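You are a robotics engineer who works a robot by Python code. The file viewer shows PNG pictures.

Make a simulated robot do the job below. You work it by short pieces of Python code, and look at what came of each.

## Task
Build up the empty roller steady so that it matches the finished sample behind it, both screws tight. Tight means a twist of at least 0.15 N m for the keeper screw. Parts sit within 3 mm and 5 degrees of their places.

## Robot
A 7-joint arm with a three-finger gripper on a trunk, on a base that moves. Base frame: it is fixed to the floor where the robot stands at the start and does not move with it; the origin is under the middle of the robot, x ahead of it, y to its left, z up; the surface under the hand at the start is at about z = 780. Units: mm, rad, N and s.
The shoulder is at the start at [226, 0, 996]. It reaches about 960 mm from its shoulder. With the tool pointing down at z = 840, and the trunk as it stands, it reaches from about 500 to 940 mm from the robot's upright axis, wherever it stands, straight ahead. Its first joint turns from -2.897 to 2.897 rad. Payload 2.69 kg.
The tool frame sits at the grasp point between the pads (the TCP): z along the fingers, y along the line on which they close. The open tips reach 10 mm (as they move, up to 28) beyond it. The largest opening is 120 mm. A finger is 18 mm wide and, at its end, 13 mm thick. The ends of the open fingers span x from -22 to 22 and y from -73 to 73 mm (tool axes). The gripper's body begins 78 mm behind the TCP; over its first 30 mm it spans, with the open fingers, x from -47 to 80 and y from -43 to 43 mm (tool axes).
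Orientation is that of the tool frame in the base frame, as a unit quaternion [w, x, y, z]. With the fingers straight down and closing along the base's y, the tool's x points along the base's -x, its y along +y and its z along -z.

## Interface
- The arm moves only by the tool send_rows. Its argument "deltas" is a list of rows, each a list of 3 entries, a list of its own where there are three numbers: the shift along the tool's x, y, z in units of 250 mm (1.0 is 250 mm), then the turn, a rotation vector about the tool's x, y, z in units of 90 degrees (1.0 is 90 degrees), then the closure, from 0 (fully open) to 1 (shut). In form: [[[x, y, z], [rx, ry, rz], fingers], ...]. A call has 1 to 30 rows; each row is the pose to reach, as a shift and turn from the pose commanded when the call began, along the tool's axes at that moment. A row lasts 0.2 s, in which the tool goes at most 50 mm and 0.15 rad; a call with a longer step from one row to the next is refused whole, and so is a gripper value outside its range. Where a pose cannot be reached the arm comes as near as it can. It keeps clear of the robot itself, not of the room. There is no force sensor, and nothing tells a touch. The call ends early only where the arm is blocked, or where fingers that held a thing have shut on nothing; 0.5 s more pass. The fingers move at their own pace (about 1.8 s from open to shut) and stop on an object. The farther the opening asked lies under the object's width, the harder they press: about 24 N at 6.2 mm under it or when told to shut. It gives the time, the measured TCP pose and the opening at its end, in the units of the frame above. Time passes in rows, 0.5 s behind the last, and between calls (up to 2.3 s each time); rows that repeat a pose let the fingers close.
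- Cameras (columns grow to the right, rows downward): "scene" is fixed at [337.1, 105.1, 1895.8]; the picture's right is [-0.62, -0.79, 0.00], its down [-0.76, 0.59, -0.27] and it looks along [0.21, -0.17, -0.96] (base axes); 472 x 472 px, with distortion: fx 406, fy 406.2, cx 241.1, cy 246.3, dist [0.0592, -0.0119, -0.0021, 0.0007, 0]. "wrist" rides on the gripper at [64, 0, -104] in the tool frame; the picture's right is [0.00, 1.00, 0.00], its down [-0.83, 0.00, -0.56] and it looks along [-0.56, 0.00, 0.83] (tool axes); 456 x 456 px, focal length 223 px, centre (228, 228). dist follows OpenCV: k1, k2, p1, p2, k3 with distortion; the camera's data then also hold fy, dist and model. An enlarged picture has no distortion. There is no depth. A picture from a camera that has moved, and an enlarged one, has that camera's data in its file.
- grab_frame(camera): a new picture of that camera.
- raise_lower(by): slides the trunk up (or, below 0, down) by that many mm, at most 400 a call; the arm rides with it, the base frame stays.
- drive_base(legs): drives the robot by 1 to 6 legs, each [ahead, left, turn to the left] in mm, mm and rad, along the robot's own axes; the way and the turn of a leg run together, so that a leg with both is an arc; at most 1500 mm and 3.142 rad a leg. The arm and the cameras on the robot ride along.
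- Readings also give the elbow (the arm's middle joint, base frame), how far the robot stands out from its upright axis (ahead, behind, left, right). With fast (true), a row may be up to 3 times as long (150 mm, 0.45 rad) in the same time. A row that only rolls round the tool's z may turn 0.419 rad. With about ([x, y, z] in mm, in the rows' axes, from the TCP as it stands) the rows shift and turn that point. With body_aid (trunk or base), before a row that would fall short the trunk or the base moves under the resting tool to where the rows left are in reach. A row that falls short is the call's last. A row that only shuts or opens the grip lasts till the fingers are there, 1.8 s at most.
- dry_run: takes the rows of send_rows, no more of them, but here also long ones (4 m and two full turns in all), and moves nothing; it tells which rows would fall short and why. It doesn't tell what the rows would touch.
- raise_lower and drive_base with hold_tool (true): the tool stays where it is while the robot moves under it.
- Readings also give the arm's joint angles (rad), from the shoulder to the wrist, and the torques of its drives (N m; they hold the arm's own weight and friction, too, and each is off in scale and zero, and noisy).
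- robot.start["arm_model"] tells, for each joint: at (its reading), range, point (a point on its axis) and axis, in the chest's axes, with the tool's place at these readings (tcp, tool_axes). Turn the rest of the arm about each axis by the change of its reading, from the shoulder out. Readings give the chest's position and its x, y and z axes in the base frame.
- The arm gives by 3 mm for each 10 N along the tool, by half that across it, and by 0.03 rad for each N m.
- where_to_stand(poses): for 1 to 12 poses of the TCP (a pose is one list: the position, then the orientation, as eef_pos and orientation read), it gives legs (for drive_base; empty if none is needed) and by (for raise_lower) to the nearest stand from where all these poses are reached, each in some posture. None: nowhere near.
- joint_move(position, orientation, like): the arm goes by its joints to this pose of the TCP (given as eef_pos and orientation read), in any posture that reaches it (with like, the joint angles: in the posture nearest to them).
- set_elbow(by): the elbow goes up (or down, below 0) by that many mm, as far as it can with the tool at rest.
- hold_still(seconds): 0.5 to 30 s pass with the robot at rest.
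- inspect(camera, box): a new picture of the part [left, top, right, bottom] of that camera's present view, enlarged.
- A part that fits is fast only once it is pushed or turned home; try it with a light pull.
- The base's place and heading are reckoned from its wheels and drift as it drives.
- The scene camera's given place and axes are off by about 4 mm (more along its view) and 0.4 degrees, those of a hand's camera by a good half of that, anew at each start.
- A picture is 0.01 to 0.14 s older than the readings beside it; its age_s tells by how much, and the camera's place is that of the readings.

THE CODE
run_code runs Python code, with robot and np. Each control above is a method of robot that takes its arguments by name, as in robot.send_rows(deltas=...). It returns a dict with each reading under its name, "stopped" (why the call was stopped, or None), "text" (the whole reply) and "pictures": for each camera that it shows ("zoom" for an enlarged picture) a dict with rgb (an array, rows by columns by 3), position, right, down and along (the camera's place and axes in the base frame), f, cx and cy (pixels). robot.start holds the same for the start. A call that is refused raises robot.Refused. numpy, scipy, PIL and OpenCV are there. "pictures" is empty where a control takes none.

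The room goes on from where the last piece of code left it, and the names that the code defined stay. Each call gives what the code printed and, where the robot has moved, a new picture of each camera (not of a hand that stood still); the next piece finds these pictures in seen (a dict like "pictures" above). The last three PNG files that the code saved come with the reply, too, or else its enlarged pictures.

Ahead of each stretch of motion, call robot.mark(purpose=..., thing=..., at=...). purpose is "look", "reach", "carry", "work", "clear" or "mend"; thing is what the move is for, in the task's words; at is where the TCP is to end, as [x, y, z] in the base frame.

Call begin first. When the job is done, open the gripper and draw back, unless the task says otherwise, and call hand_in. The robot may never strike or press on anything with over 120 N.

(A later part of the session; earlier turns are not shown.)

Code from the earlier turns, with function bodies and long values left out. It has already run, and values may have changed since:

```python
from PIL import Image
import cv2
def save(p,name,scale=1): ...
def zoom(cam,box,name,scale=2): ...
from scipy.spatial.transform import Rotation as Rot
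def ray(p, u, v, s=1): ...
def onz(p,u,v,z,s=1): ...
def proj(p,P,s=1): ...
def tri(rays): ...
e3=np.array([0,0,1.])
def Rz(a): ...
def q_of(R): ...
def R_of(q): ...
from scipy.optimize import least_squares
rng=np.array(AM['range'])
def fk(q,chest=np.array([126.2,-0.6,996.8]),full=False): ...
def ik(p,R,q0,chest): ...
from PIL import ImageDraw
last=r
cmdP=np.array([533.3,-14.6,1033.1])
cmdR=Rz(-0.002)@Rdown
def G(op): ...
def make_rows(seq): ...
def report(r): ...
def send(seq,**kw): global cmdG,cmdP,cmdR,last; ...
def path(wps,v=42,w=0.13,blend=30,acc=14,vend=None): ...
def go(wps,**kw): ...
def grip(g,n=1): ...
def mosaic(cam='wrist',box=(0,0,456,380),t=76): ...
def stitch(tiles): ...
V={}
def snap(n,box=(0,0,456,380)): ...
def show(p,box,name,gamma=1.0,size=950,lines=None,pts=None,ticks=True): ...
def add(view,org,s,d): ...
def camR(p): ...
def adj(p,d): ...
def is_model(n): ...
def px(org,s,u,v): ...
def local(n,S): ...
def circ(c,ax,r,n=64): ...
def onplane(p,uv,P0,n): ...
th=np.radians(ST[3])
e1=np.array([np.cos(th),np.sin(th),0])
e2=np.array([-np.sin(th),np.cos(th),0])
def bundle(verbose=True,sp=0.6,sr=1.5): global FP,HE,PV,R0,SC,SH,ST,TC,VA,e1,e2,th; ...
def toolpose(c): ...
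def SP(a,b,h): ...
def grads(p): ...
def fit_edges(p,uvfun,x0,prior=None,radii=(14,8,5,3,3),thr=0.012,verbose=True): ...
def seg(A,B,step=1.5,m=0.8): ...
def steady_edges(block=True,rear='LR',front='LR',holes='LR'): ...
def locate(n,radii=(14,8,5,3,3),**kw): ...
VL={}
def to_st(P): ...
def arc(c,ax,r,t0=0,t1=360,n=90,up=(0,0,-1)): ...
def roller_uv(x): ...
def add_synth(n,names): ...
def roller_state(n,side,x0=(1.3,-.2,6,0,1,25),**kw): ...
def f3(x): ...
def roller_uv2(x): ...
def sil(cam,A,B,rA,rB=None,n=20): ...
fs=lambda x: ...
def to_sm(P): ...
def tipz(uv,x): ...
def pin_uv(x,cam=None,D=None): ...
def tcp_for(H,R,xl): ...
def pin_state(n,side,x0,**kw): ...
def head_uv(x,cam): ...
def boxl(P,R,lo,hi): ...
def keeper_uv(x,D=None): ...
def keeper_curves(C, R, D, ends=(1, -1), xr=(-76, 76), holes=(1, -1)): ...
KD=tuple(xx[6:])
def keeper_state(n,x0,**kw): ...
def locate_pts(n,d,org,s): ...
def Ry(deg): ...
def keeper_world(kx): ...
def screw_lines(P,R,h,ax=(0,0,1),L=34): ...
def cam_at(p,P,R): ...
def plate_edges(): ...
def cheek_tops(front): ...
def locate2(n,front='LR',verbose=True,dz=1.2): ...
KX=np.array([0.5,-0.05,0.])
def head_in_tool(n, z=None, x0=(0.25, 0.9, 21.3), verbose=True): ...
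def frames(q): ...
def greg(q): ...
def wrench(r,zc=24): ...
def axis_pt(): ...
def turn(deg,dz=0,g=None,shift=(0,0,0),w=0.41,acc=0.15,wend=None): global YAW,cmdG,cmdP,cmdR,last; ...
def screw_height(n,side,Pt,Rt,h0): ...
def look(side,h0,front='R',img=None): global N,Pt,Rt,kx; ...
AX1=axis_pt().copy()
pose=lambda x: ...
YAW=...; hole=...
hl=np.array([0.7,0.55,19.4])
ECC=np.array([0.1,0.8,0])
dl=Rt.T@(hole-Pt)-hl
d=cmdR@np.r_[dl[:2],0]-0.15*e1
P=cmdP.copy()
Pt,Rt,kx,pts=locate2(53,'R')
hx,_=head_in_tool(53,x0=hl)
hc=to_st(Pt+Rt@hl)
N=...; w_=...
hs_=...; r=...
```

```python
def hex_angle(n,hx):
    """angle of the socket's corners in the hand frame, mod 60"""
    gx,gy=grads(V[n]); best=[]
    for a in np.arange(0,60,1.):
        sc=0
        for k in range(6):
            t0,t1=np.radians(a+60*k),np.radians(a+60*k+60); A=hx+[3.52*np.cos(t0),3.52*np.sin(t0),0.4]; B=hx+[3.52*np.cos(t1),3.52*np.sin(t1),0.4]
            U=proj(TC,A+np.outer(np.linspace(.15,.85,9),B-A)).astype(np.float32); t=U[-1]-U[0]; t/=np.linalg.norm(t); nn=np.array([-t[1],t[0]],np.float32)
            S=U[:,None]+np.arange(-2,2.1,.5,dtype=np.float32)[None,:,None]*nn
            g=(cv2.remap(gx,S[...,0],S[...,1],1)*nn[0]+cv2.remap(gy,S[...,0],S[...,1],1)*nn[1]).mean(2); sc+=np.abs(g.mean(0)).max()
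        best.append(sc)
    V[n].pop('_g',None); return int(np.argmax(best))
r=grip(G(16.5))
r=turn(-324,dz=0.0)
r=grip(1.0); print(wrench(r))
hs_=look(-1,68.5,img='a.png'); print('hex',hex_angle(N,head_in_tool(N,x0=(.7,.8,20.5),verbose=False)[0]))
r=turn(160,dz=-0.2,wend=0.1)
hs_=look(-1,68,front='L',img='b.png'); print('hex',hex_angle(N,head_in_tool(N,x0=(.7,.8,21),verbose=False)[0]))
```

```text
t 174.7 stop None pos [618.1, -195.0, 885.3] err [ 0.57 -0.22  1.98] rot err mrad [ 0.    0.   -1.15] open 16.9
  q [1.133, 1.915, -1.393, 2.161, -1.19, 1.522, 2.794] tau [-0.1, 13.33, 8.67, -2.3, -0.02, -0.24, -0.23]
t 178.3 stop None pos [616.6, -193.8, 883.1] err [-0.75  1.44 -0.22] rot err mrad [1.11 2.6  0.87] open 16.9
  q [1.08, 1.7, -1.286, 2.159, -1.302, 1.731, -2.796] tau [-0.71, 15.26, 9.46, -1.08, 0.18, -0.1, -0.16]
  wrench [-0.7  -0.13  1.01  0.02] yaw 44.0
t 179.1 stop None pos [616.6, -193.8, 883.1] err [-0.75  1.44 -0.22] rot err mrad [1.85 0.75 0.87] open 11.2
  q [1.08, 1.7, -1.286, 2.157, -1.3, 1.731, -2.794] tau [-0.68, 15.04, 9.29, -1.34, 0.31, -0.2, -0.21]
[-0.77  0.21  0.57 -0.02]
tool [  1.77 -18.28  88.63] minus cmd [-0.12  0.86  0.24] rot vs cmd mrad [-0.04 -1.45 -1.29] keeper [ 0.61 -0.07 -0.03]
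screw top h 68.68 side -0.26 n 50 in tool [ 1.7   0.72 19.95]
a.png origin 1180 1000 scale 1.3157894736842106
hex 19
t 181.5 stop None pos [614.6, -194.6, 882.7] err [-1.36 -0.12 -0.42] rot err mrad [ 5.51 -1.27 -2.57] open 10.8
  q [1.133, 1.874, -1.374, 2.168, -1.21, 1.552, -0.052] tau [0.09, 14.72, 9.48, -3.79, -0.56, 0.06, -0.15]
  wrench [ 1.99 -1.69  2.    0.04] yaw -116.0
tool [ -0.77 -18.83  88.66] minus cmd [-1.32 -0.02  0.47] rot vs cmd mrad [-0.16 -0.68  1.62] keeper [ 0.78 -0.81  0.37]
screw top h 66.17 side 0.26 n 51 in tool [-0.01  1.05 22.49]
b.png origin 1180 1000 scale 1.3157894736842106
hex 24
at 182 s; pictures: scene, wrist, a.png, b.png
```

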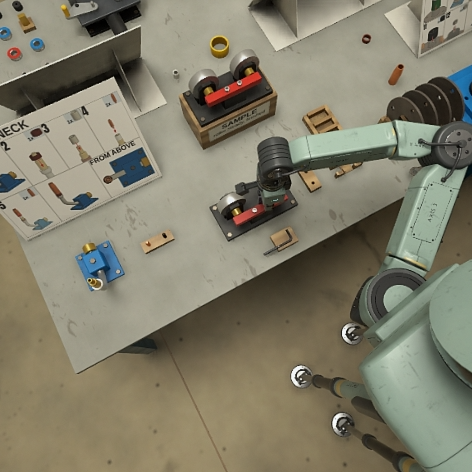

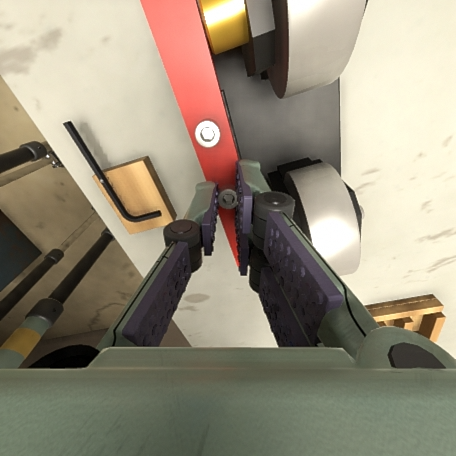

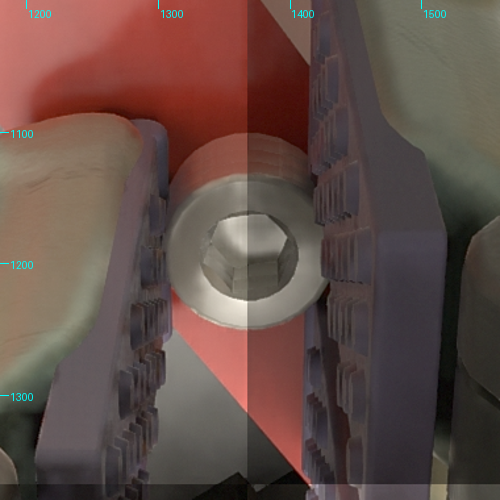

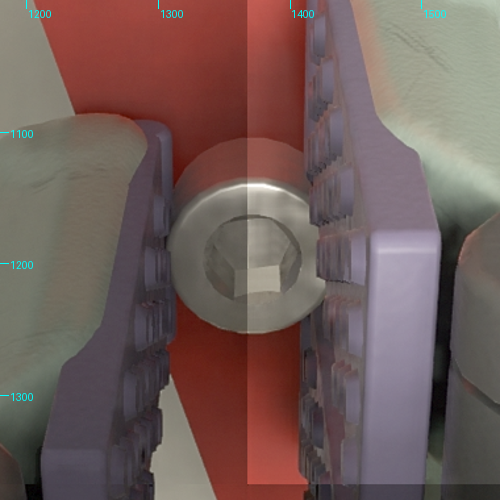

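```python
def hexlook(img=None):
    global N
    N+=1; snap(N,(152,152,304,228)); hx=head_in_tool(N,x0=(.9,.8,20.7),verbose=False)[0]; a=hex_angle(N,hx); print('head',hx,'hex in hand',a,'hex in room',round((a-YAW)%60,1))
    if img: show(V[N],(1250,1080,1490,1320),img,0.7,size=400)
    return a
for i in range(3):
    r=turn(40,w=0.15)
    hexlook('abc'[i]+'.png')
    if wrench(r)[3]>0.11 or r['stopped']: break
```

```text
t 182.9 stop None pos [617.3, -191.9, 883.3] err [0.99 2.15 0.18] rot err mrad [7.83 1.66 0.23] open 9.7
  q [1.134, 1.908, -1.389, 2.162, -1.187, 1.524, 0.627] tau [0.57, 14.6, 8.72, -3.16, -0.64, -0.09, -0.09]
  wrench [ 2.18 -1.36 -0.57  0.09] yaw -156.0
head [ 1.27  0.93 20.7 ] hex in hand 58 hex in room 34.0
a.png origin 1250 1080 scale 1.6666666666666667
t 184.3 stop None pos [617.1, -193.6, 884.6] err [0.25 0.34 1.48] rot err mrad [ 1.42 -4.24 -7.65] open 11.6
  q [1.126, 1.876, -1.374, 2.161, -1.213, 1.557, 1.351] tau [-0.78, 13.95, 7.8, -0.74, 0.79, 0.25, -0.2]
  wrench [-3.39 -0.47 -2.58 -0.02] yaw -196.0
head [ 0.24  0.67 20.7 ] hex in hand 20 hex in room 36.0
b.png origin 1250 1080 scale 1.6666666666666667
t 185.7 stop None pos [616.8, -193.7, 884.6] err [-0.53  0.51  1.48] rot err mrad [ 0.83 -2.71  0.88] open 10.7
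  q [1.131, 1.915, -1.393, 2.161, -1.192, 1.52, 2.025] tau [0.17, 13.79, 8.18, -2.21, -0.1, -0.03, -0.01]
  wrench [ 0.19 -0.69 -2.24  0.17] yaw -236.0
head [ 1.12  1.01 20.7 ] hex in hand 45 hex in room 41.0
c.png origin 1250 1080 scale 1.6666666666666667
at 186 s; pictures: scene, wrist, a.png, b.png, c.png
```

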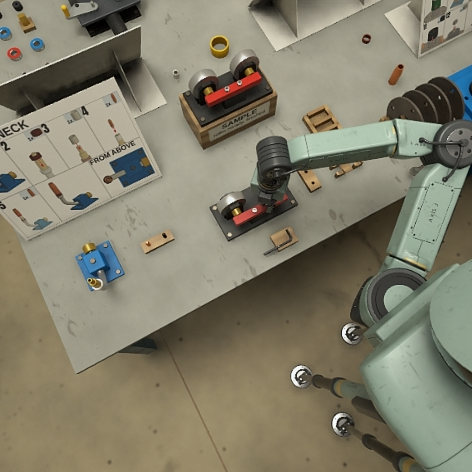

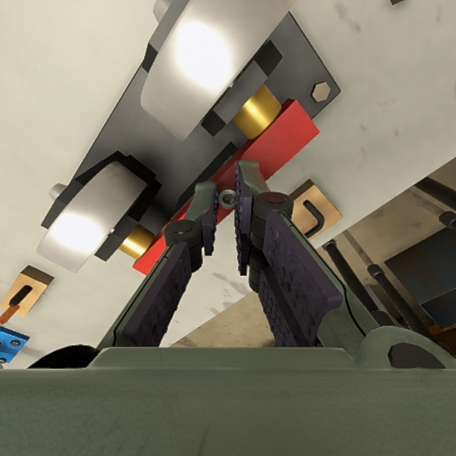

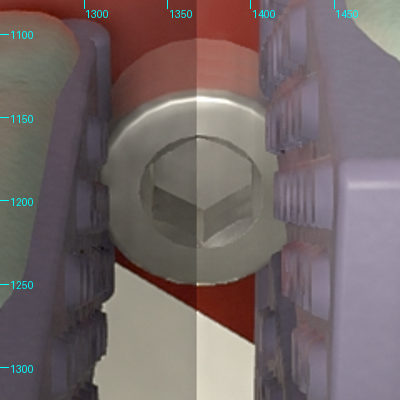

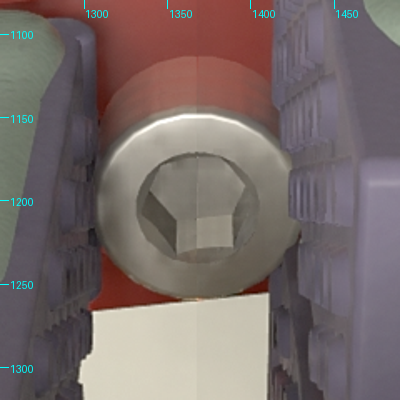

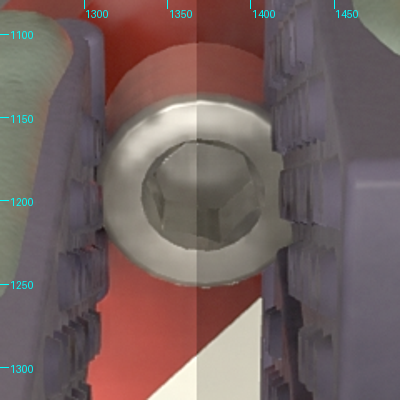

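```python
for i in range(4):
    r=turn(10,w=0.15)
    hexlook('abca'[i]+'.png')
    if r['stopped']: break
```

```text
t 186.4 stop None pos [616.6, -194.3, 884.7] err [-0.82  0.02  1.58] rot err mrad [-1.68  1.09  3.11] open 11.4
  q [1.126, 1.876, -1.375, 2.161, -1.211, 1.557, 2.21] tau [-0.42, 13.4, 7.9, -1.6, 0.37, -0.37, -0.07]
  wrench [-0.85  0.99 -3.75  0.12] yaw -246.0
head [ 0.44  0.85 20.7 ] hex in hand 36 hex in room 42.0
a.png origin 1250 1080 scale 1.6666666666666667
t 187.2 stop None pos [616.4, -194.7, 884.7] err [-1.08 -0.25  1.58] rot err mrad [-3.69 -4.73 -6.16] open 11.4
  q [1.131, 1.906, -1.388, 2.161, -1.197, 1.532, 2.382] tau [-1.77, 13.63, 8.49, -1.73, 0.38, -0.93, -0.15]
  wrench [-0.23  3.18 -3.16  0.03] yaw -256.0
head [ 0.17  0.69 20.7 ] hex in hand 24 hex in room 40.0
b.png origin 1250 1080 scale 1.6666666666666667
t 187.8 stop None pos [616.1, -193.8, 884.6] err [-1.42  0.78  1.48] rot err mrad [-0.1   2.83  0.88] open 11.0
  q [1.136, 1.932, -1.401, 2.159, -1.178, 1.506, 2.539] tau [-0.3, 12.67, 7.67, -2.27, 0.19, -0.02, -0.12]
  wrench [-0.49 -0.3  -3.72  0.07] yaw -266.0
head [ 1.31  0.62 20.7 ] hex in hand 14 hex in room 40.0
c.png origin 1250 1080 scale 1.6666666666666667
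t 188.6 stop None pos [617.2, -194.1, 884.3] err [-0.33  0.62  1.18] rot err mrad [ 2.53 -5.8  -2.83] open 9.5
  q [1.143, 1.951, -1.407, 2.162, -1.169, 1.485, 2.712] tau [0.56, 13.41, 7.3, -2.02, 0.1, 0.53, -0.22]
  wrench [-1.12 -2.56 -3.11 -0.03] yaw -276.0
head [ 1.6   0.91 20.7 ] hex in hand 2 hex in room 38.0
a.png origin 1250 1080 scale 1.6666666666666667
at 189 s; pictures: scene, wrist, b.png, c.png, a.png
```

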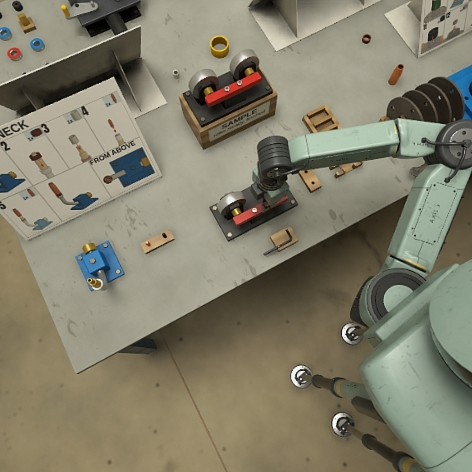

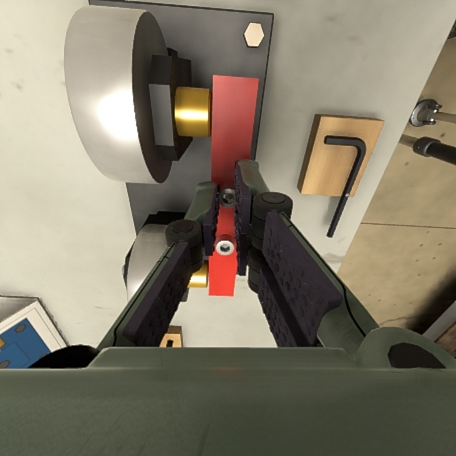

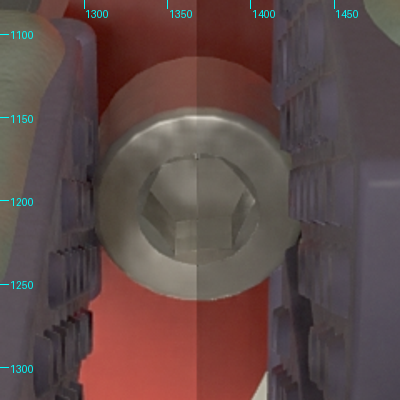

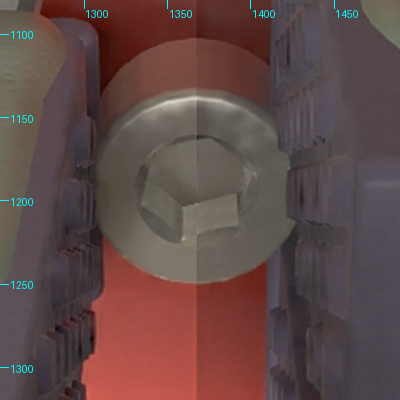

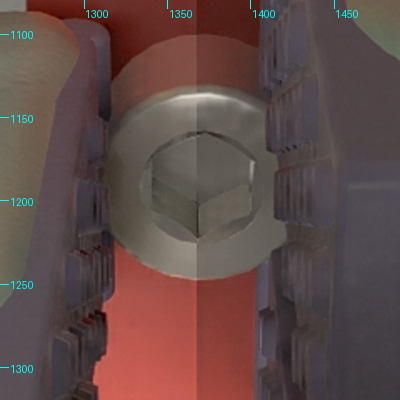

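```python
show(V[21],(1350,200,2550,850),'a.png',0.6,size=1200)
show(V[15],(100,200,1300,850),'b.png',0.6,size=1200)
show(V[28],(330,580,1030,1430),'c.png',0.6,size=1020)
```

```text
a.png origin 1350 200 scale 1.0
b.png origin 100 200 scale 1.0
c.png origin 330 580 scale 1.2
at 189 s; pictures: a.png, b.png, c.png
```

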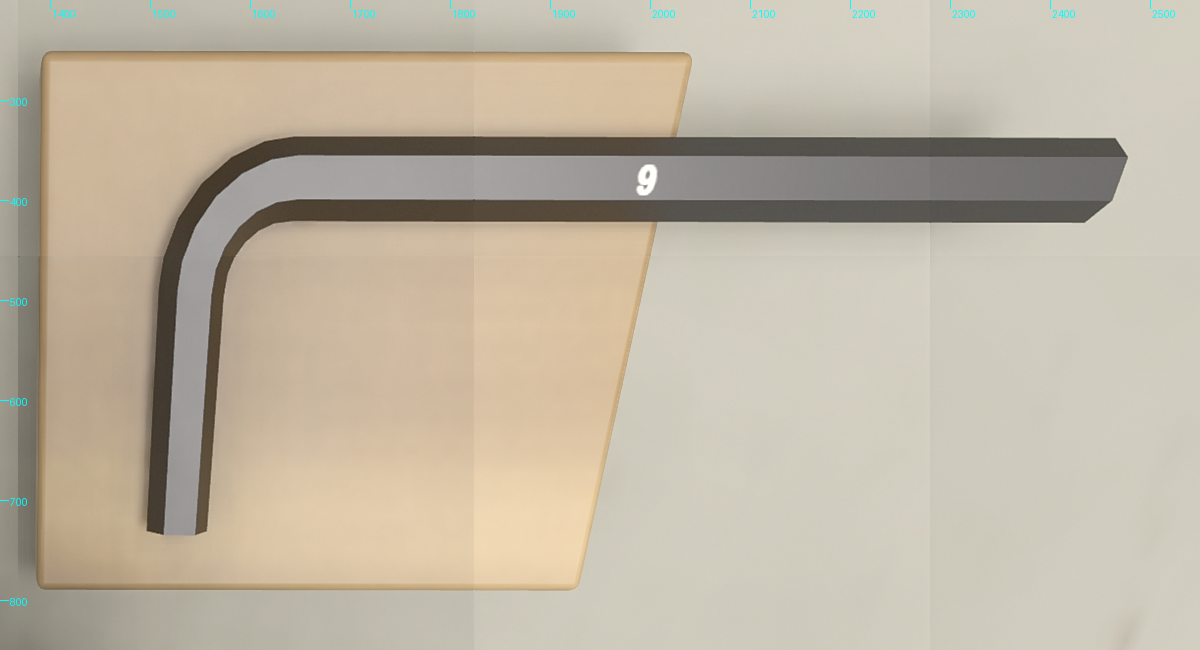

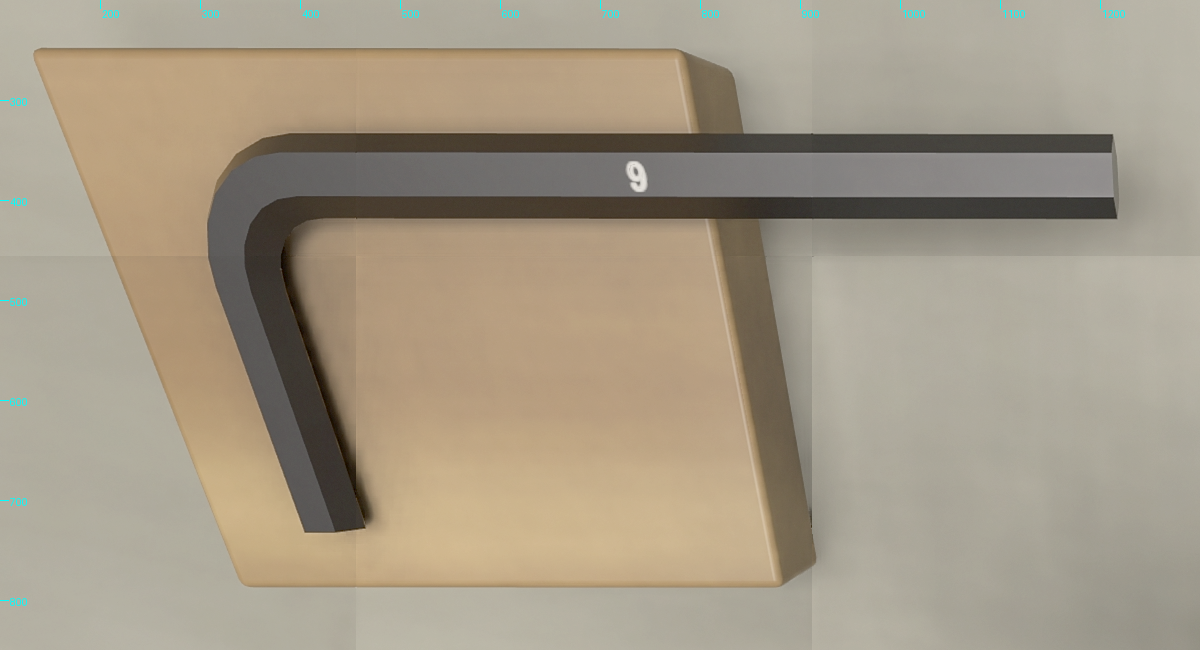

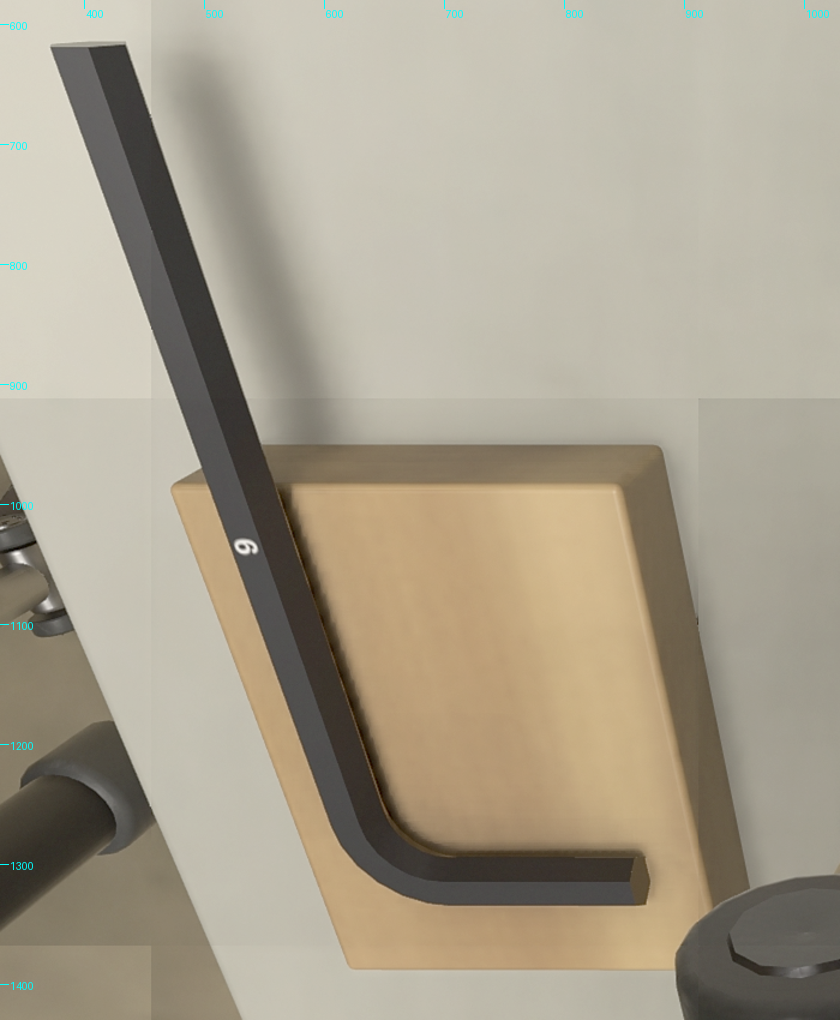

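```python
def t3(a,b,c):
    rs=[ray(VL[21],*px((1350,200),1,*a))] if a else []
    if b: rs.append(ray(VL[15],*px((100,200),1,*b)))
    if c: rs.append(ray(VL[28],*px((330,580),1.2,*c)))
    X,e=tri(rs); return to_st(X),np.round(e,2)
print('long end top front',t3((1128,156),(1115,154),(51,45)))
print('long end top rear',t3((1112,200),(1115,197),(88,47)))
print('short end top outer',t3((164,534),(304,532),(634,905)))
print('short end top inner',t3((195,535),(335,533),(630,882)))
print('block top FL',t3((693,52),(683,49),(170,485)))
print('block top RL',t3((579,590),(781,587),(623,486)))
print('block top FR',t3((42,51),(32,48),(349,968)))
print('block bottom RL',t3(None,(817,563),(661,446)))
print('table edge',to_st(onz(VL[28],*px((330,580),1.2,0,452),780.5)),to_st(onz(VL[28],*px((330,580),1.2,243,1018),780.5)), 'table h',780.5-ST[2])
print(last['text'])
```

```text
long end top front (array([-109.05,   47.84,    7.12]), array([0.1 , 0.21, 0.15]))
long end top rear (array([-105.53,   47.68,    7.39]), array([0.09, 0.17, 0.13]))
short end top outer (array([-74.73, -45.83,   7.66]), array([0.11, 0.09, 0.13]))
short end top inner (array([-74.59, -42.39,   7.67]), array([0.03, 0.08, 0.07]))
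block top FL (array([-117.66,    4.79,    0.72]), array([0.04, 0.13, 0.11]))
block top RL (array([-67.63,   4.81,   1.19]), array([0.14, 0.09, 0.18]))
block top FR (array([-117.7 ,  -59.99,    0.75]), array([0.19, 0.17, 0.21]))
block bottom RL (array([-67.87,   4.8 , -13.95]), array([0.13, 0.13]))
table edge [-146.72    3.82  -14.43] [-146.64  -79.41  -14.43] table h -14.43377176399872
time: 188.6
eef_pos: [617.2, -194.1, 884.3]
orientation: [0.003, -0.668, 0.744, -0.001]
opening: 9.5
joint angles: [1.143, 1.951, -1.407, 2.162, -1.169, 1.485, 2.712]
joint torques: [0.56, 13.41, 7.3, -2.02, 0.1, 0.53, -0.22]
elbow: [402.0, -487.0, 1132.6]
joints allow a turn about the tool's z of: [0.349, -5.76]
trunk travel left (down, up): [-573.0, 40.0]
robot x, y, heading: [7.3, -198.3, -0.002]
stands out: [657.0, 306.0, 306.0, 361.0]
chest position: [133.0, -198.3, 996.2]
chest axes: [[1.0, -0.0025, 0.0], [0.0025, 1.0, -0.0001], [0.0, 0.0001, 1.0]]
at 189 s; pictures: none, as the robot has not moved
```

```python
AX2=axis_pt().copy(); print(to_st(AX2))
r=grip(G(17))
tgt=AX1.copy(); tgt[2]=AX2[2]+0.2
robot.mark(purpose='reach',thing='keeper screw',at=tgt.tolist())
r=turn(-176.4,dz=0.6)
Ya=-93.; Pa=tgt-Ry(Ya)@ECC
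r=go([(cmdP+(Pa-cmdP)*0.3+0.3*e3,cmdR,G(20.5)),(cmdP+(Pa-cmdP)*0.7+0.3*e3,Ry(-98),G(20.5)),(Pa,Ry(Ya),G(20.5))],v=11,acc=5,w=0.1,blend=1); YAW=Ya
print(wrench(r)); hexlook('a.png')
if np.abs(wrench(r)[:3]).max()<3:
    r=grip(1.0); hexlook('b.png')
    robot.mark(purpose='work',thing='keeper screw',at=tgt.tolist())
    r=turn(187,dz=-0.3,wend=0.07)
    hs_=look(1,68); hexlook('c.png')
```

```text
[  1.33 -18.72  88.19]
t 189.5 stop None pos [617.2, -194.5, 884.0] err [-0.33  0.22  0.88] rot err mrad [ 2.53 -5.8  -5.65] open 16.8
  q [1.143, 1.951, -1.408, 2.164, -1.169, 1.484, 2.712] tau [-0.45, 13.63, 8.59, -2.67, -0.03, -0.15, -0.25]
t 191.9 stop None pos [615.8, -195.7, 884.2] err [-0.12 -1.    0.48] rot err mrad [-1.29  1.53  1.86] open 16.8
  q [1.091, 1.726, -1.295, 2.162, -1.285, 1.709, -0.295] tau [-0.76, 14.28, 9.53, -1.9, 0.03, -0.19, -0.18]
  wrench [0.06 0.16 0.58 0.01] yaw -99.6
t 193.2 stop None pos [620.9, -155.5, 883.1] err [-1.1   1.54 -0.22] rot err mrad [ 7.04 -1.6   0.  ] open 20.7
  q [0.983, 1.733, -1.307, 2.136, -1.288, 1.696, -0.328] tau [-0.3, 14.29, 9.57, -1.29, 0.0, -0.25, -0.21]
[-0.04  0.17 -0.09 -0.03]
head [ 0.67  0.24 20.7 ] hex in hand 1 hex in room 34.0
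a.png origin 1250 1080 scale 1.6666666666666667
t 194.0 stop None pos [620.7, -157.5, 883.9] err [-1.3  -0.46  0.58] rot err mrad [ 7.04 -1.6   0.  ] open 9.7
  q [0.984, 1.733, -1.306, 2.138, -1.288, 1.696, -0.328] tau [-0.48, 15.03, 9.17, -1.27, 0.1, -0.19, -0.15]
head [ 1.32  0.76 20.7 ] hex in hand 57 hex in room 30.0
b.png origin 1250 1080 scale 1.6666666666666667
t 196.8 stop None pos [623.1, -156.8, 883.5] err [-0.51  0.22  0.48] rot err mrad [-2.82  0.25  0.38] open 11.1
  q [1.026, 1.957, -1.422, 2.131, -1.168, 1.491, 2.861] tau [-2.0, 13.23, 8.53, -2.1, 0.76, -1.17, 0.03]
  wrench [-1.25  4.3  -3.38  0.22] yaw -280.0
tool [ 1.27 19.32 90.01] minus cmd [-0.57 -0.21  1.92] rot vs cmd mrad [ 0.71 -0.29  2.15] keeper [ 0.54 -0.2   0.1 ]
screw top h 67.75 side -0.27 n 56 in tool [ 0.28  1.01 22.26]
head [ 1.07  0.99 20.7 ] hex in hand 45 hex in room 25.0
c.png origin 1250 1080 scale 1.6666666666666667
at 197 s; pictures: scene, wrist, a.png, b.png, c.png
```

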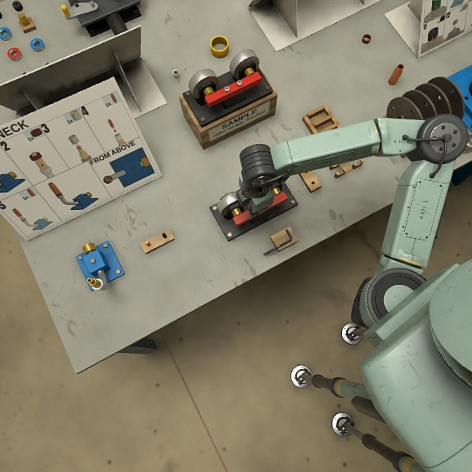

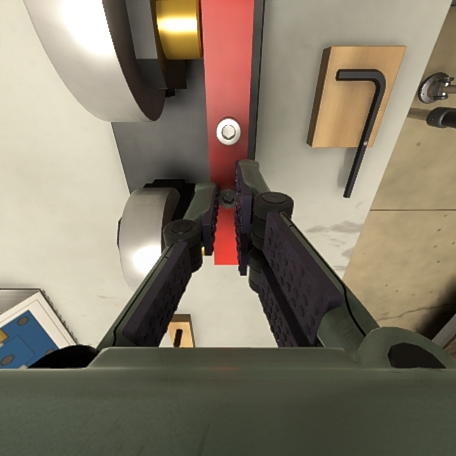

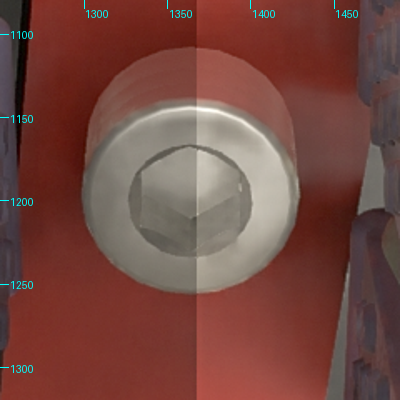

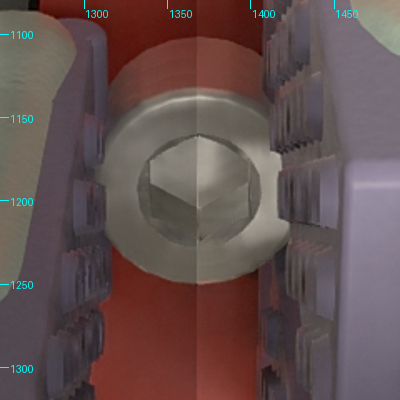

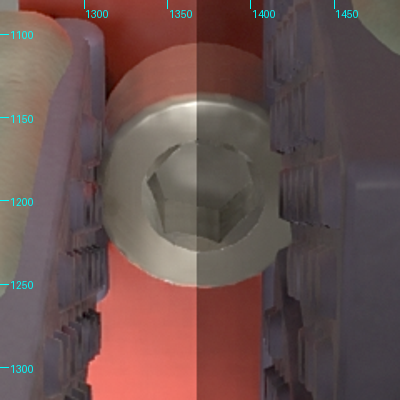

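```python
s30,c30=0.5,np.sqrt(3)/2
zt=s30*e1-c30*e3; xt=-e2; Rpick=np.c_[xt,np.cross(zt,xt),zt]
KG=SP(-107.3,28.8,4.35); ZK=20.3
Tpick=KG-ZK*zt
KT=np.array([72.9,-32.7*c30,ZK+32.7*s30])
def Ruse(az):
    a=np.radians(az); u=np.array([np.cos(a),np.sin(a),0]); hd=np.cross(e3,u); z=c30*hd-s30*e3; return np.c_[-u,np.cross(z,-u),z]
print(Ruse(-100)@[0,-c30,s30])
def Tuse(side,az,h=64): return SP(0,side*SH['hs'],h)-Ruse(az)@KT
def best_ik(P,R,ch,seeds):
    out=[]
    mid=rng.mean(1); hw=(rng[:,1]-rng[:,0])/2
    for q0 in seeds:
        def f(q):
            pp,RR_=fk(q,ch); return np.r_[pp-P,300*Rot.from_matrix(RR_@R.T).as_rotvec(),2*((q-mid)/hw)**6,0.5*(q-q0)[:3]]
        s=least_squares(f,q0,bounds=(rng[:,0],rng[:,1]),max_nfev=60); out.append((np.linalg.norm(s.fun[:6]),s.x))
    return min(out,key=lambda o:o[0])
qn=np.array(last['joint angles'])
for bx,by in((-170,0),(-230,0),(-200,100),(-200,200),(-260,120)):
    ch=np.array([133+bx,-198.3+by,996.2]); print('base',bx,by)
    e,q=best_ik(Tpick,Rpick,ch,[qn]); print('  pick',round(e,1),q)
    for side,az in((1,-85),(1,-135),(-1,-100),(-1,-150)):
        e,q=best_ik(Tuse(side,az),Ruse(az),ch,[np.r_[qn[:4],-2.0,1.0,0.3]]); print('  use',side,az,round(e,1),q)
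```

```text
[ 0.  0. -1.]
base -170 0
  pick 0.1 [ 0.87  1.29 -1.37  2.35 -2.19  1.89  3.  ]
  use 1 -85 0.0 [ 1.31  1.56 -1.49  2.33 -2.44  1.07 -0.41]
  use 1 -135 0.0 [ 0.7   2.01 -1.73  2.23 -2.1   1.88  0.69]
  use -1 -100 0.0 [ 1.3   1.7  -1.54  2.41 -2.51  1.28 -0.08]
  use -1 -150 0.0 [ 0.62  2.08 -1.81  2.13 -1.89  1.95  0.87]
base -230 0
  pick 0.0 [ 0.82  1.32 -1.36  2.17 -2.21  1.8   2.9 ]
  use 1 -85 0.0 [ 1.19  1.59 -1.52  2.14 -2.42  0.99 -0.44]
  use 1 -135 0.0 [ 0.65  1.96 -1.76  2.04 -2.18  1.82  0.56]
  use -1 -100 0.0 [ 1.19  1.71 -1.57  2.22 -2.5   1.21 -0.12]
  use -1 -150 0.0 [ 0.57  2.03 -1.85  1.93 -1.98  1.9   0.73]
base -200 100
  pick 0.0 [ 1.15  1.35 -1.39  2.3  -2.13  1.68  2.76]
  use 1 -85 0.0 [ 1.45  1.52 -1.48  2.15 -2.28  0.86 -0.72]
  use 1 -135 0.0 [ 0.98  1.92 -1.68  2.22 -2.3   1.75  0.46]
  use -1 -100 0.0 [ 1.48  1.59 -1.51  2.25 -2.45  1.06 -0.38]
  use -1 -150 0.0 [ 0.89  2.   -1.76  2.12 -2.11  1.86  0.65]
base -200 200
  pick 0.0 [ 1.4   1.42 -1.42  2.24 -2.03  1.49  2.54]
  use 1 -85 0.0 [ 1.58  1.55 -1.49  1.99 -2.01  0.68 -1.05]
  use 1 -135 0.0 [ 1.25  1.84 -1.64  2.21 -2.42  1.6   0.26]
  use -1 -100 0.0 [ 1.62  1.54 -1.49  2.1  -2.31  0.87 -0.67]
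  use -1 -150 0.0 [ 1.15  1.91 -1.7   2.13 -2.29  1.75  0.45]
base -260 120
  pick 0.0 [ 1.1   1.38 -1.39  2.1  -2.12  1.58  2.65]
  use 1 -85 0.0 [ 1.34  1.56 -1.5   1.93 -2.21  0.77 -0.8 ]
  use 1 -135 0.0 [ 0.94  1.87 -1.7   2.02 -2.35  1.66  0.33]
  use -1 -100 0.0 [ 1.37  1.62 -1.54  2.03 -2.42  0.96 -0.43]
  use -1 -150 0.0 [ 0.85  1.94 -1.78  1.92 -2.2   1.79  0.51]
at 197 s; pictures: none, as the robot has not moved
```

```python
foot=circ([-193,2,0],e3,310)
def vis(c):
    d=(foot-c['position'])@c['along']; return [foot[d>100]]
cands=[k for k in VL if ((lambda uv,d:((uv[:,0]>0)&(uv[:,0]<2736)&(uv[:,1]>0)&(uv[:,1]<1824)&(d>0)).mean())(proj(VL[k],foot),(foot-VL[k]['position'])@VL[k]['along']))>0.5]
print(cands)
show(VL[52],(1700,0,2736,2100),'a.png',0.6,size=800,lines=vis(VL[52]))
show(VL[N-1],(1700,0,2736,1824),'b.png',0.6,size=800,lines=vis(VL[N-1]))
sN=robot.grab_frame(camera='scene')['pictures']['scene']; show(sN,(0,0,472,472),'c.png',0.7,size=708,lines=[foot])
```

```text
[37, 39, 40, 41, 42, 55, 56, 57, 58, 59, 61, 71]
a.png origin 1700 0 scale 0.38095238095238093
b.png origin 1700 0 scale 0.43859649122807015
c.png origin 0 0 scale 1.5
at 197 s; pictures: a.png, b.png, c.png
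```

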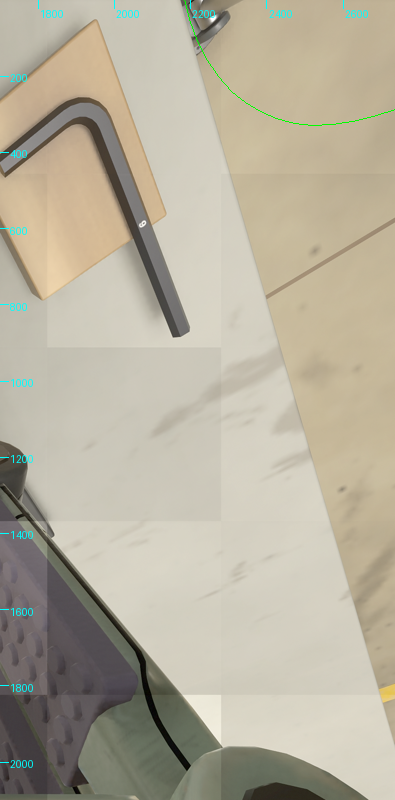

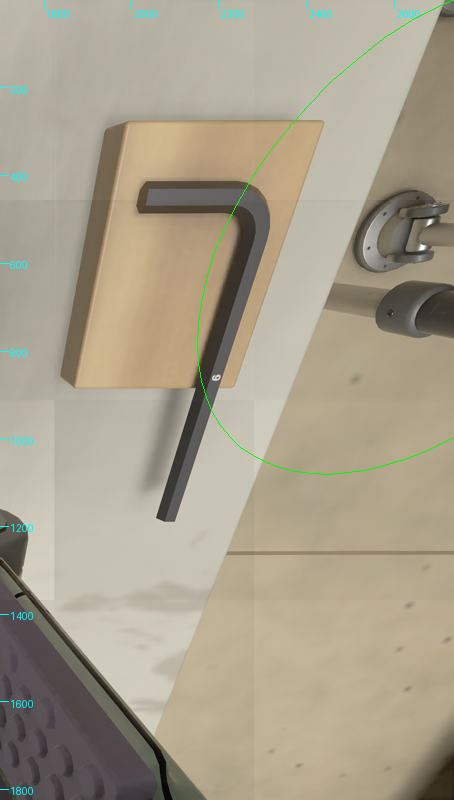

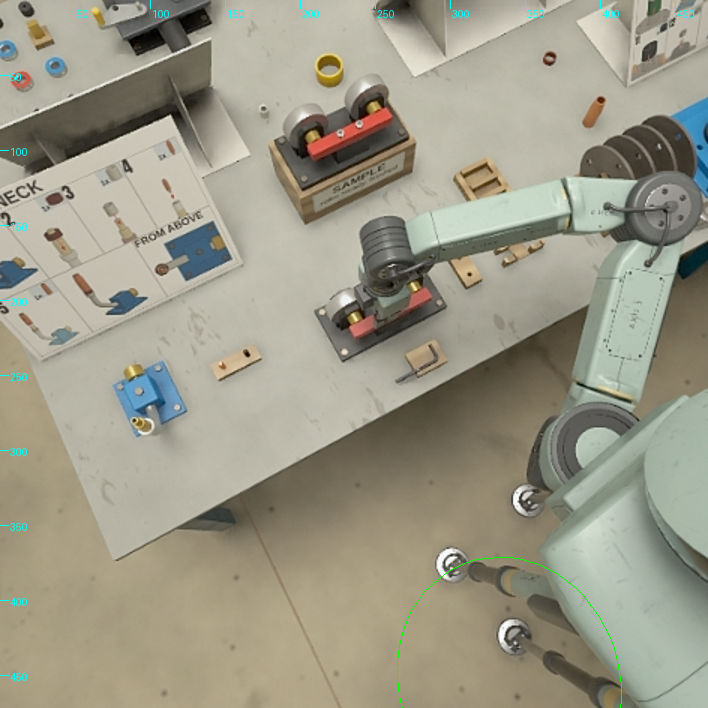

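```python
robot.mark(purpose='clear',thing='keeper screw',at=(cmdP+25*e3).tolist())
r=grip(G(18))
hs_=look(1,68); hexlook('a.png')
robot.mark(purpose='reach',thing='hex key',at=Tpick.tolist())
r=go([(cmdP+28*e3,cmdR,G(18)),(SP(-70,25,122),cmdR,G(18))],v=25,acc=10,blend=12)
r=robot.drive_base(legs=[[-200,195,0]],hold_tool=True); last=r; print(r['text']); report(r)
N+=1; snap(N); print(N,toolpose(adj(V[N],HE))[0]-cmdP)
show(cam_at(V[N],cmdP,cmdR),(0,0,2200,2000),'b.png',0.7,size=1000,lines=cheek_tops('LR')+keeper_curves(*keeper_world(KX),KD))
```

```text
t 197.3 stop None pos [623.4, -155.1, 882.1] err [-0.21  1.92 -0.92] rot err mrad [-2.82  0.25 -3.97] open 17.7
  q [1.023, 1.957, -1.426, 2.133, -1.169, 1.487, 2.868] tau [-0.66, 13.42, 8.78, -2.6, 0.02, -0.2, -0.23]
tool [ 0.37 20.07 90.3 ] minus cmd [-1.33  0.69  2.21] rot vs cmd mrad [22.08 -4.67 -0.15] keeper [0.56 2.16 0.23]
screw top h 68.28 side -0.04 n 54 in tool [ 1.51  0.35 21.99]
head [ 2.29  0.33 20.7 ] hex in hand 45 hex in room 25.0
a.png origin 1250 1080 scale 1.6666666666666667
t 199.0 stop None pos [553.3, -138.3, 916.2] err [-0.44  1.38 -0.73] rot err mrad [-3.07 -2.57 -3.97] open 17.7
  q [1.098, 2.011, -1.253, 2.295, -1.04, 1.503, 2.995] tau [-0.85, 11.36, 7.76, -3.74, 0.17, -0.03, -0.24]
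time: 204.9
eef_pos: [557.0, -145.8, 916.2]
orientation: [-0.001, -0.639, 0.769, 0.0]
opening: 17.7
joint angles: [1.077, 1.887, -1.482, 1.576, -1.255, 1.656, 2.272]
joint torques: [-0.52, 18.85, 10.03, -1.5, 0.07, -0.2, -0.18]
elbow: [229.7, -295.4, 1108.5]
trunk travel left (down, up): [-573.0, 40.0]
robot x, y, heading: [-187.5, -8.9, -0.011]
stands out: [794.0, 306.0, 306.0, 357.0]
chest position: [-59.4, -7.4, 996.6]
chest axes: [[1.0, -0.008, -0.0001], [0.008, 1.0, 0.0002], [0.0001, -0.0002, 1.0]]
t 204.9 stop None pos [557.0, -145.8, 916.2] err [ 3.26 -6.12 -0.73] rot err mrad [-1.29  1.53 -9.6 ] open 17.7
  q [1.077, 1.887, -1.482, 1.576, -1.255, 1.656, 2.272] tau [-0.52, 18.85, 10.03, -1.5, 0.07, -0.2, -0.18]
75 [ 4.32 -5.95  1.31]
b.png origin 0 0 scale 0.45454545454545453
at 205 s; pictures: scene, wrist, a.png, b.png
```

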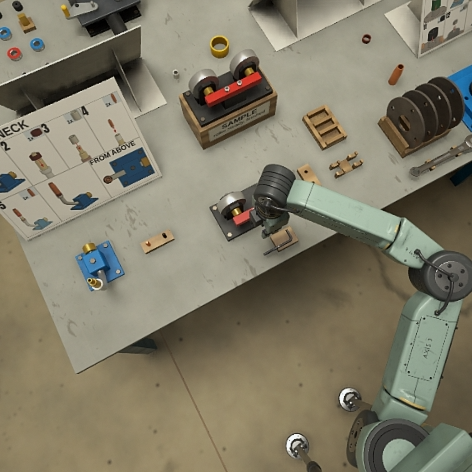

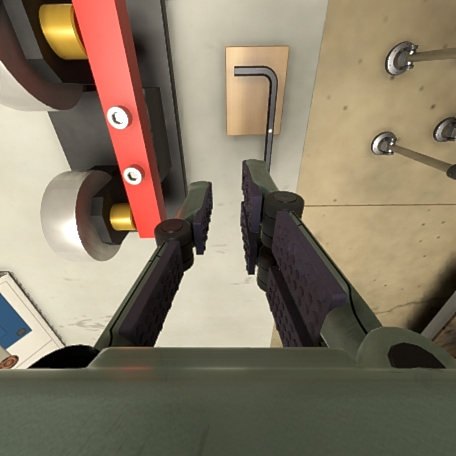

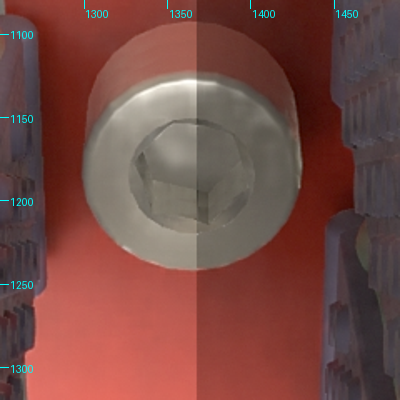

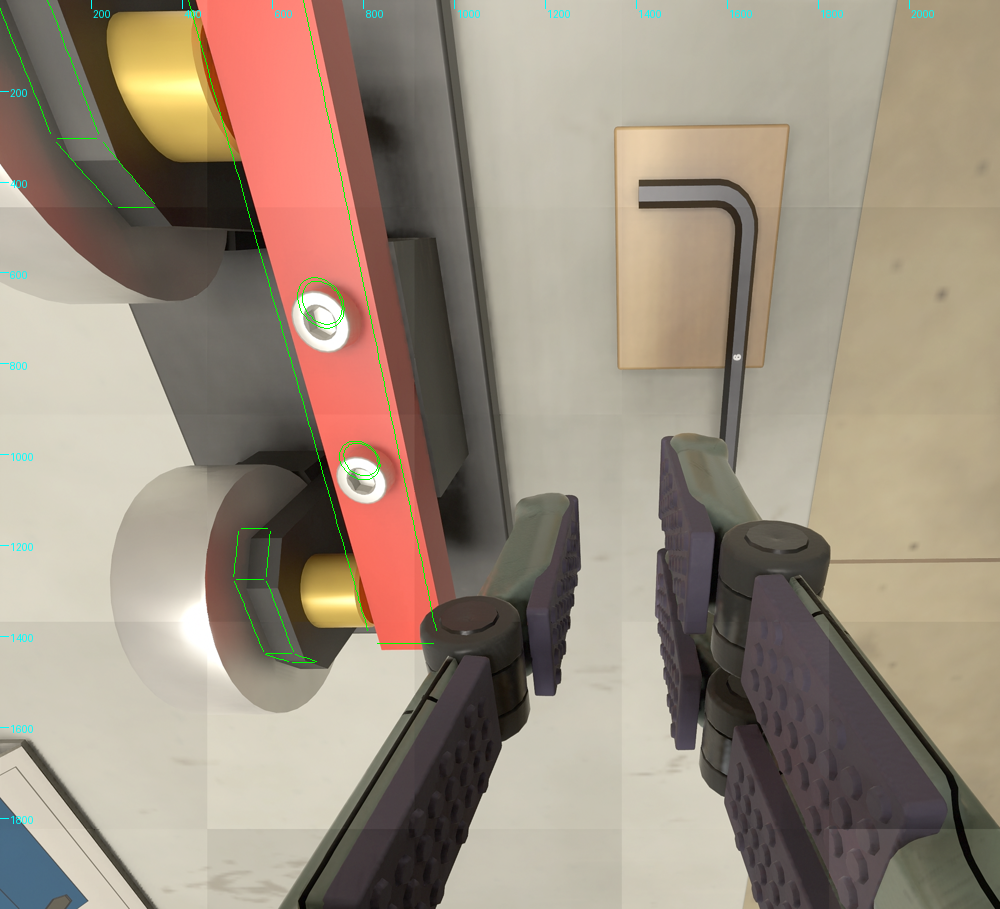

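```python
Pr,Rr=toolpose(adj(V[N],HE)); V[N]['cmdP']=(Pr+np.array(last['eef_pos']))/2; V[N]['cmdR']=Rz(-0.008)@cmdR
p=V[N]; pose=lambda x:(p['cmdP']+x[:3],Rot.from_rotvec(x[3:6]/1000).as_matrix()@p['cmdR'])
U=np.array([px((0,0),0.454545,*uv) for uv in((319,320),(361,481),(789,124),(614,127),(618,368))]); X=np.array([SP(0,-SH['hs'],67.9),SP(0,SH['hs'],67.9),SP(-117.7,-60,0.9),SP(-67.6,-60,1),SP(-67.6,4.8,1.1)])
s_=least_squares(lambda x:np.r_[(proj(cam_at(p,*pose(x)),X)-U).ravel()/2,x[3:]/3],np.zeros(6)); print(s_.x,np.abs(s_.fun).max())
Pn,Rn=pose(s_.x); p['cmdP'],p['cmdR']=Pn,Rn
Pt,Rt,kx,pts=locate2(N,'LR',dz=0)
print('seen minus reading',Pt-np.array(last['eef_pos']),Pt-Pr,'rot vs old cmd',1000*Rot.from_matrix(Rt@cmdR.T).as_rotvec())
def rectify(c,C,half=8,n=480):
    # view from above: e1 up, e2 to the left
    g=np.linspace(half,-half,n); A,B=np.meshgrid(g,g,indexing='ij'); P=C+A[...,None]*e1+B[...,None]*e2
    uv=proj(c,P.reshape(-1,3)).reshape(n,n,2).astype(np.float32); return cv2.remap(np.asarray(c['rgb']),uv[...,0],uv[...,1],cv2.INTER_CUBIC)
def sockets(c,azs,name,g=1.5):
    ims=[]
    for side,az in zip((1,-1),azs):
        im=Image.fromarray((255*(rectify(c,SP(0,side*SH['hs'],67.6))/255.)**g).astype(np.uint8)); d=ImageDraw.Draw(im)
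        for k in range(6):
            t=np.radians(az+60*k)-th; d.line([(240-30*rr*np.sin(t),240-30*rr*np.cos(t)) for rr in(3.6,5)],fill=(0,160,0))
        ims.append(np.asarray(im))
    Image.fromarray(np.hstack(ims)).save(name)
sockets(VL[N],(-85,-100),'a.png'); NB=N
```

```text
[-2.58  3.59  0.49 -2.91  0.07  1.6 ] 1.2513142631614755
edges 544 found 391 inliers 363 rms 0.48 x [ 0.23 -0.89  0.3   6.72  2.89  2.04  0.57  0.04  0.13] sd [0.14 0.2  0.3  1.33 2.69 1.09 0.03 0.08 0.06]
tool [-68.02  21.95 123.07] minus cmd [ 0.23 -0.89  0.3 ] rot vs cmd mrad [6.72 2.89 2.04] keeper [0.57 0.04 0.13]
seen minus reading [-1.83  2.78  1.81] [-2.88  2.61 -0.23] rot vs old cmd [ 3.8   2.97 -4.36]
at 205 s; pictures: a.png
```

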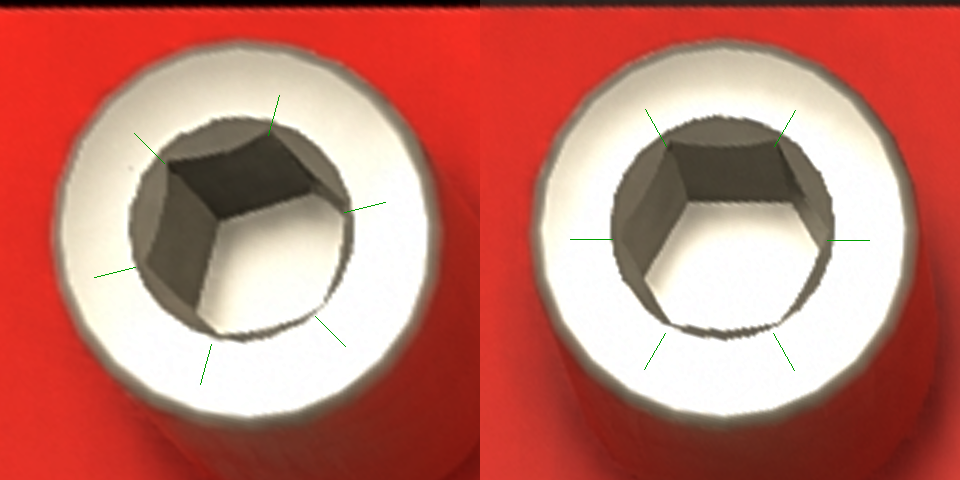

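```python
cmdP=Pt-np.array([-0.3,0,0.8]); cmdR=Rz(-0.005)@cmdR; ODO=np.array([-2.3,2.7,0.8])
def report(r):
    Rm=R_of(r['orientation'])
    print('t',r['time'],'stop',r['stopped'],'pos',r['eef_pos'],'err',np.array(r['eef_pos'])+ODO-cmdP,'rot err mrad',1000*Rot.from_matrix(Rm@cmdR.T).as_rotvec(),'open',r['opening'])
    print('  q',r['joint angles'],'tau',r['joint torques'])
wps=[(Tpick-55*zt,Rpick,G(14)),(Tpick-17*zt,Rpick,G(14))]
sq=path(wps,v=30,acc=10,vend=7,blend=18); dr=robot.dry_run(deltas=make_rows(sq)); print(len(sq),dr['text'])
def key_curves(B,R,cam,xr=(-44,-12),end=False):
    # key frame: origin where the two axes meet, x from the long end to the bend, y along the short arm
    cs=[]; cl=R.T@(cam['position']-B); rc=3/c30
    for (o,ax,u,w,t0,t1) in((np.zeros(3),np.array([1.,0,0]),np.array([0,1.,0]),np.array([0,0,1.]),xr[0],xr[1]),(np.zeros(3),np.array([0,1.,0]),np.array([1.,0,0]),np.array([0,0,1.]),11,KS)):
        vis_=[(np.cos(np.radians(60*k+30))*u+np.sin(np.radians(60*k+30))*w)@cl>3+0.12*np.linalg.norm(cl) for k in range(6)]
        cr=[rc*(np.cos(np.radians(60*k))*u+np.sin(np.radians(60*k))*w) for k in range(7)]
        for k in range(6):
            if vis_[k] or vis_[k-1]: cs.append(seg(cr[k]+t0*ax,cr[k]+t1*ax,1.0,0.5))
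            if t1==KS and vis_[k]: cs.append(seg(cr[k]+t1*ax,cr[k+1]+t1*ax,0.3,0.5))
    return [c@R.T+B for c in cs]
KS=32.7; KB0=SP(-107.3,-44.1,4.4); KR0=np.c_[-e2,e1,np.cross(-e2,e1)]
def key_fit(n,B0,R0_,radii=(20,12,8,5,3,3),pw=(.3,.3,.3),**kw):
    ps=lambda x:(B0+x[:3],Rot.from_rotvec(x[3:6]/100).as_matrix()@R0_)
    base=[(c-B0)@R0_ for c in key_curves(B0,R0_,TC,**kw)]
    x,pts=fit_edges(V[n],lambda x:[proj(TC,c@ps(x)[1].T+ps(x)[0]) for c in base],np.zeros(6),prior=lambda x:np.r_[x[:3]/3,x[3:]/np.array(pw)],radii=radii)
    return (*ps(x),pts)
if 'every row' in dr['text']:
    r=send(sq); N+=1; snap(N)
    c=cam_at(V[N],cmdP,cmdR); show(c,(600,0,2000,1400),'a.png',0.6,size=1000,lines=key_curves(KB0,KR0,c))
```

```text
8 every row is in reach
t 206.9 stop None pos [500.9, -129.8, 830.4] err [-0.61 -0.55 -0.39] rot err mrad [-4.78  2.71 -4.47] open 14.7
  q [1.433, 1.791, -1.552, 2.292, -1.868, 1.192, 2.707] tau [-0.22, 13.94, 9.76, -1.12, -0.7, -0.55, -0.24]
a.png origin 600 0 scale 0.7142857142857143
at 207 s; pictures: scene, wrist, a.png
```

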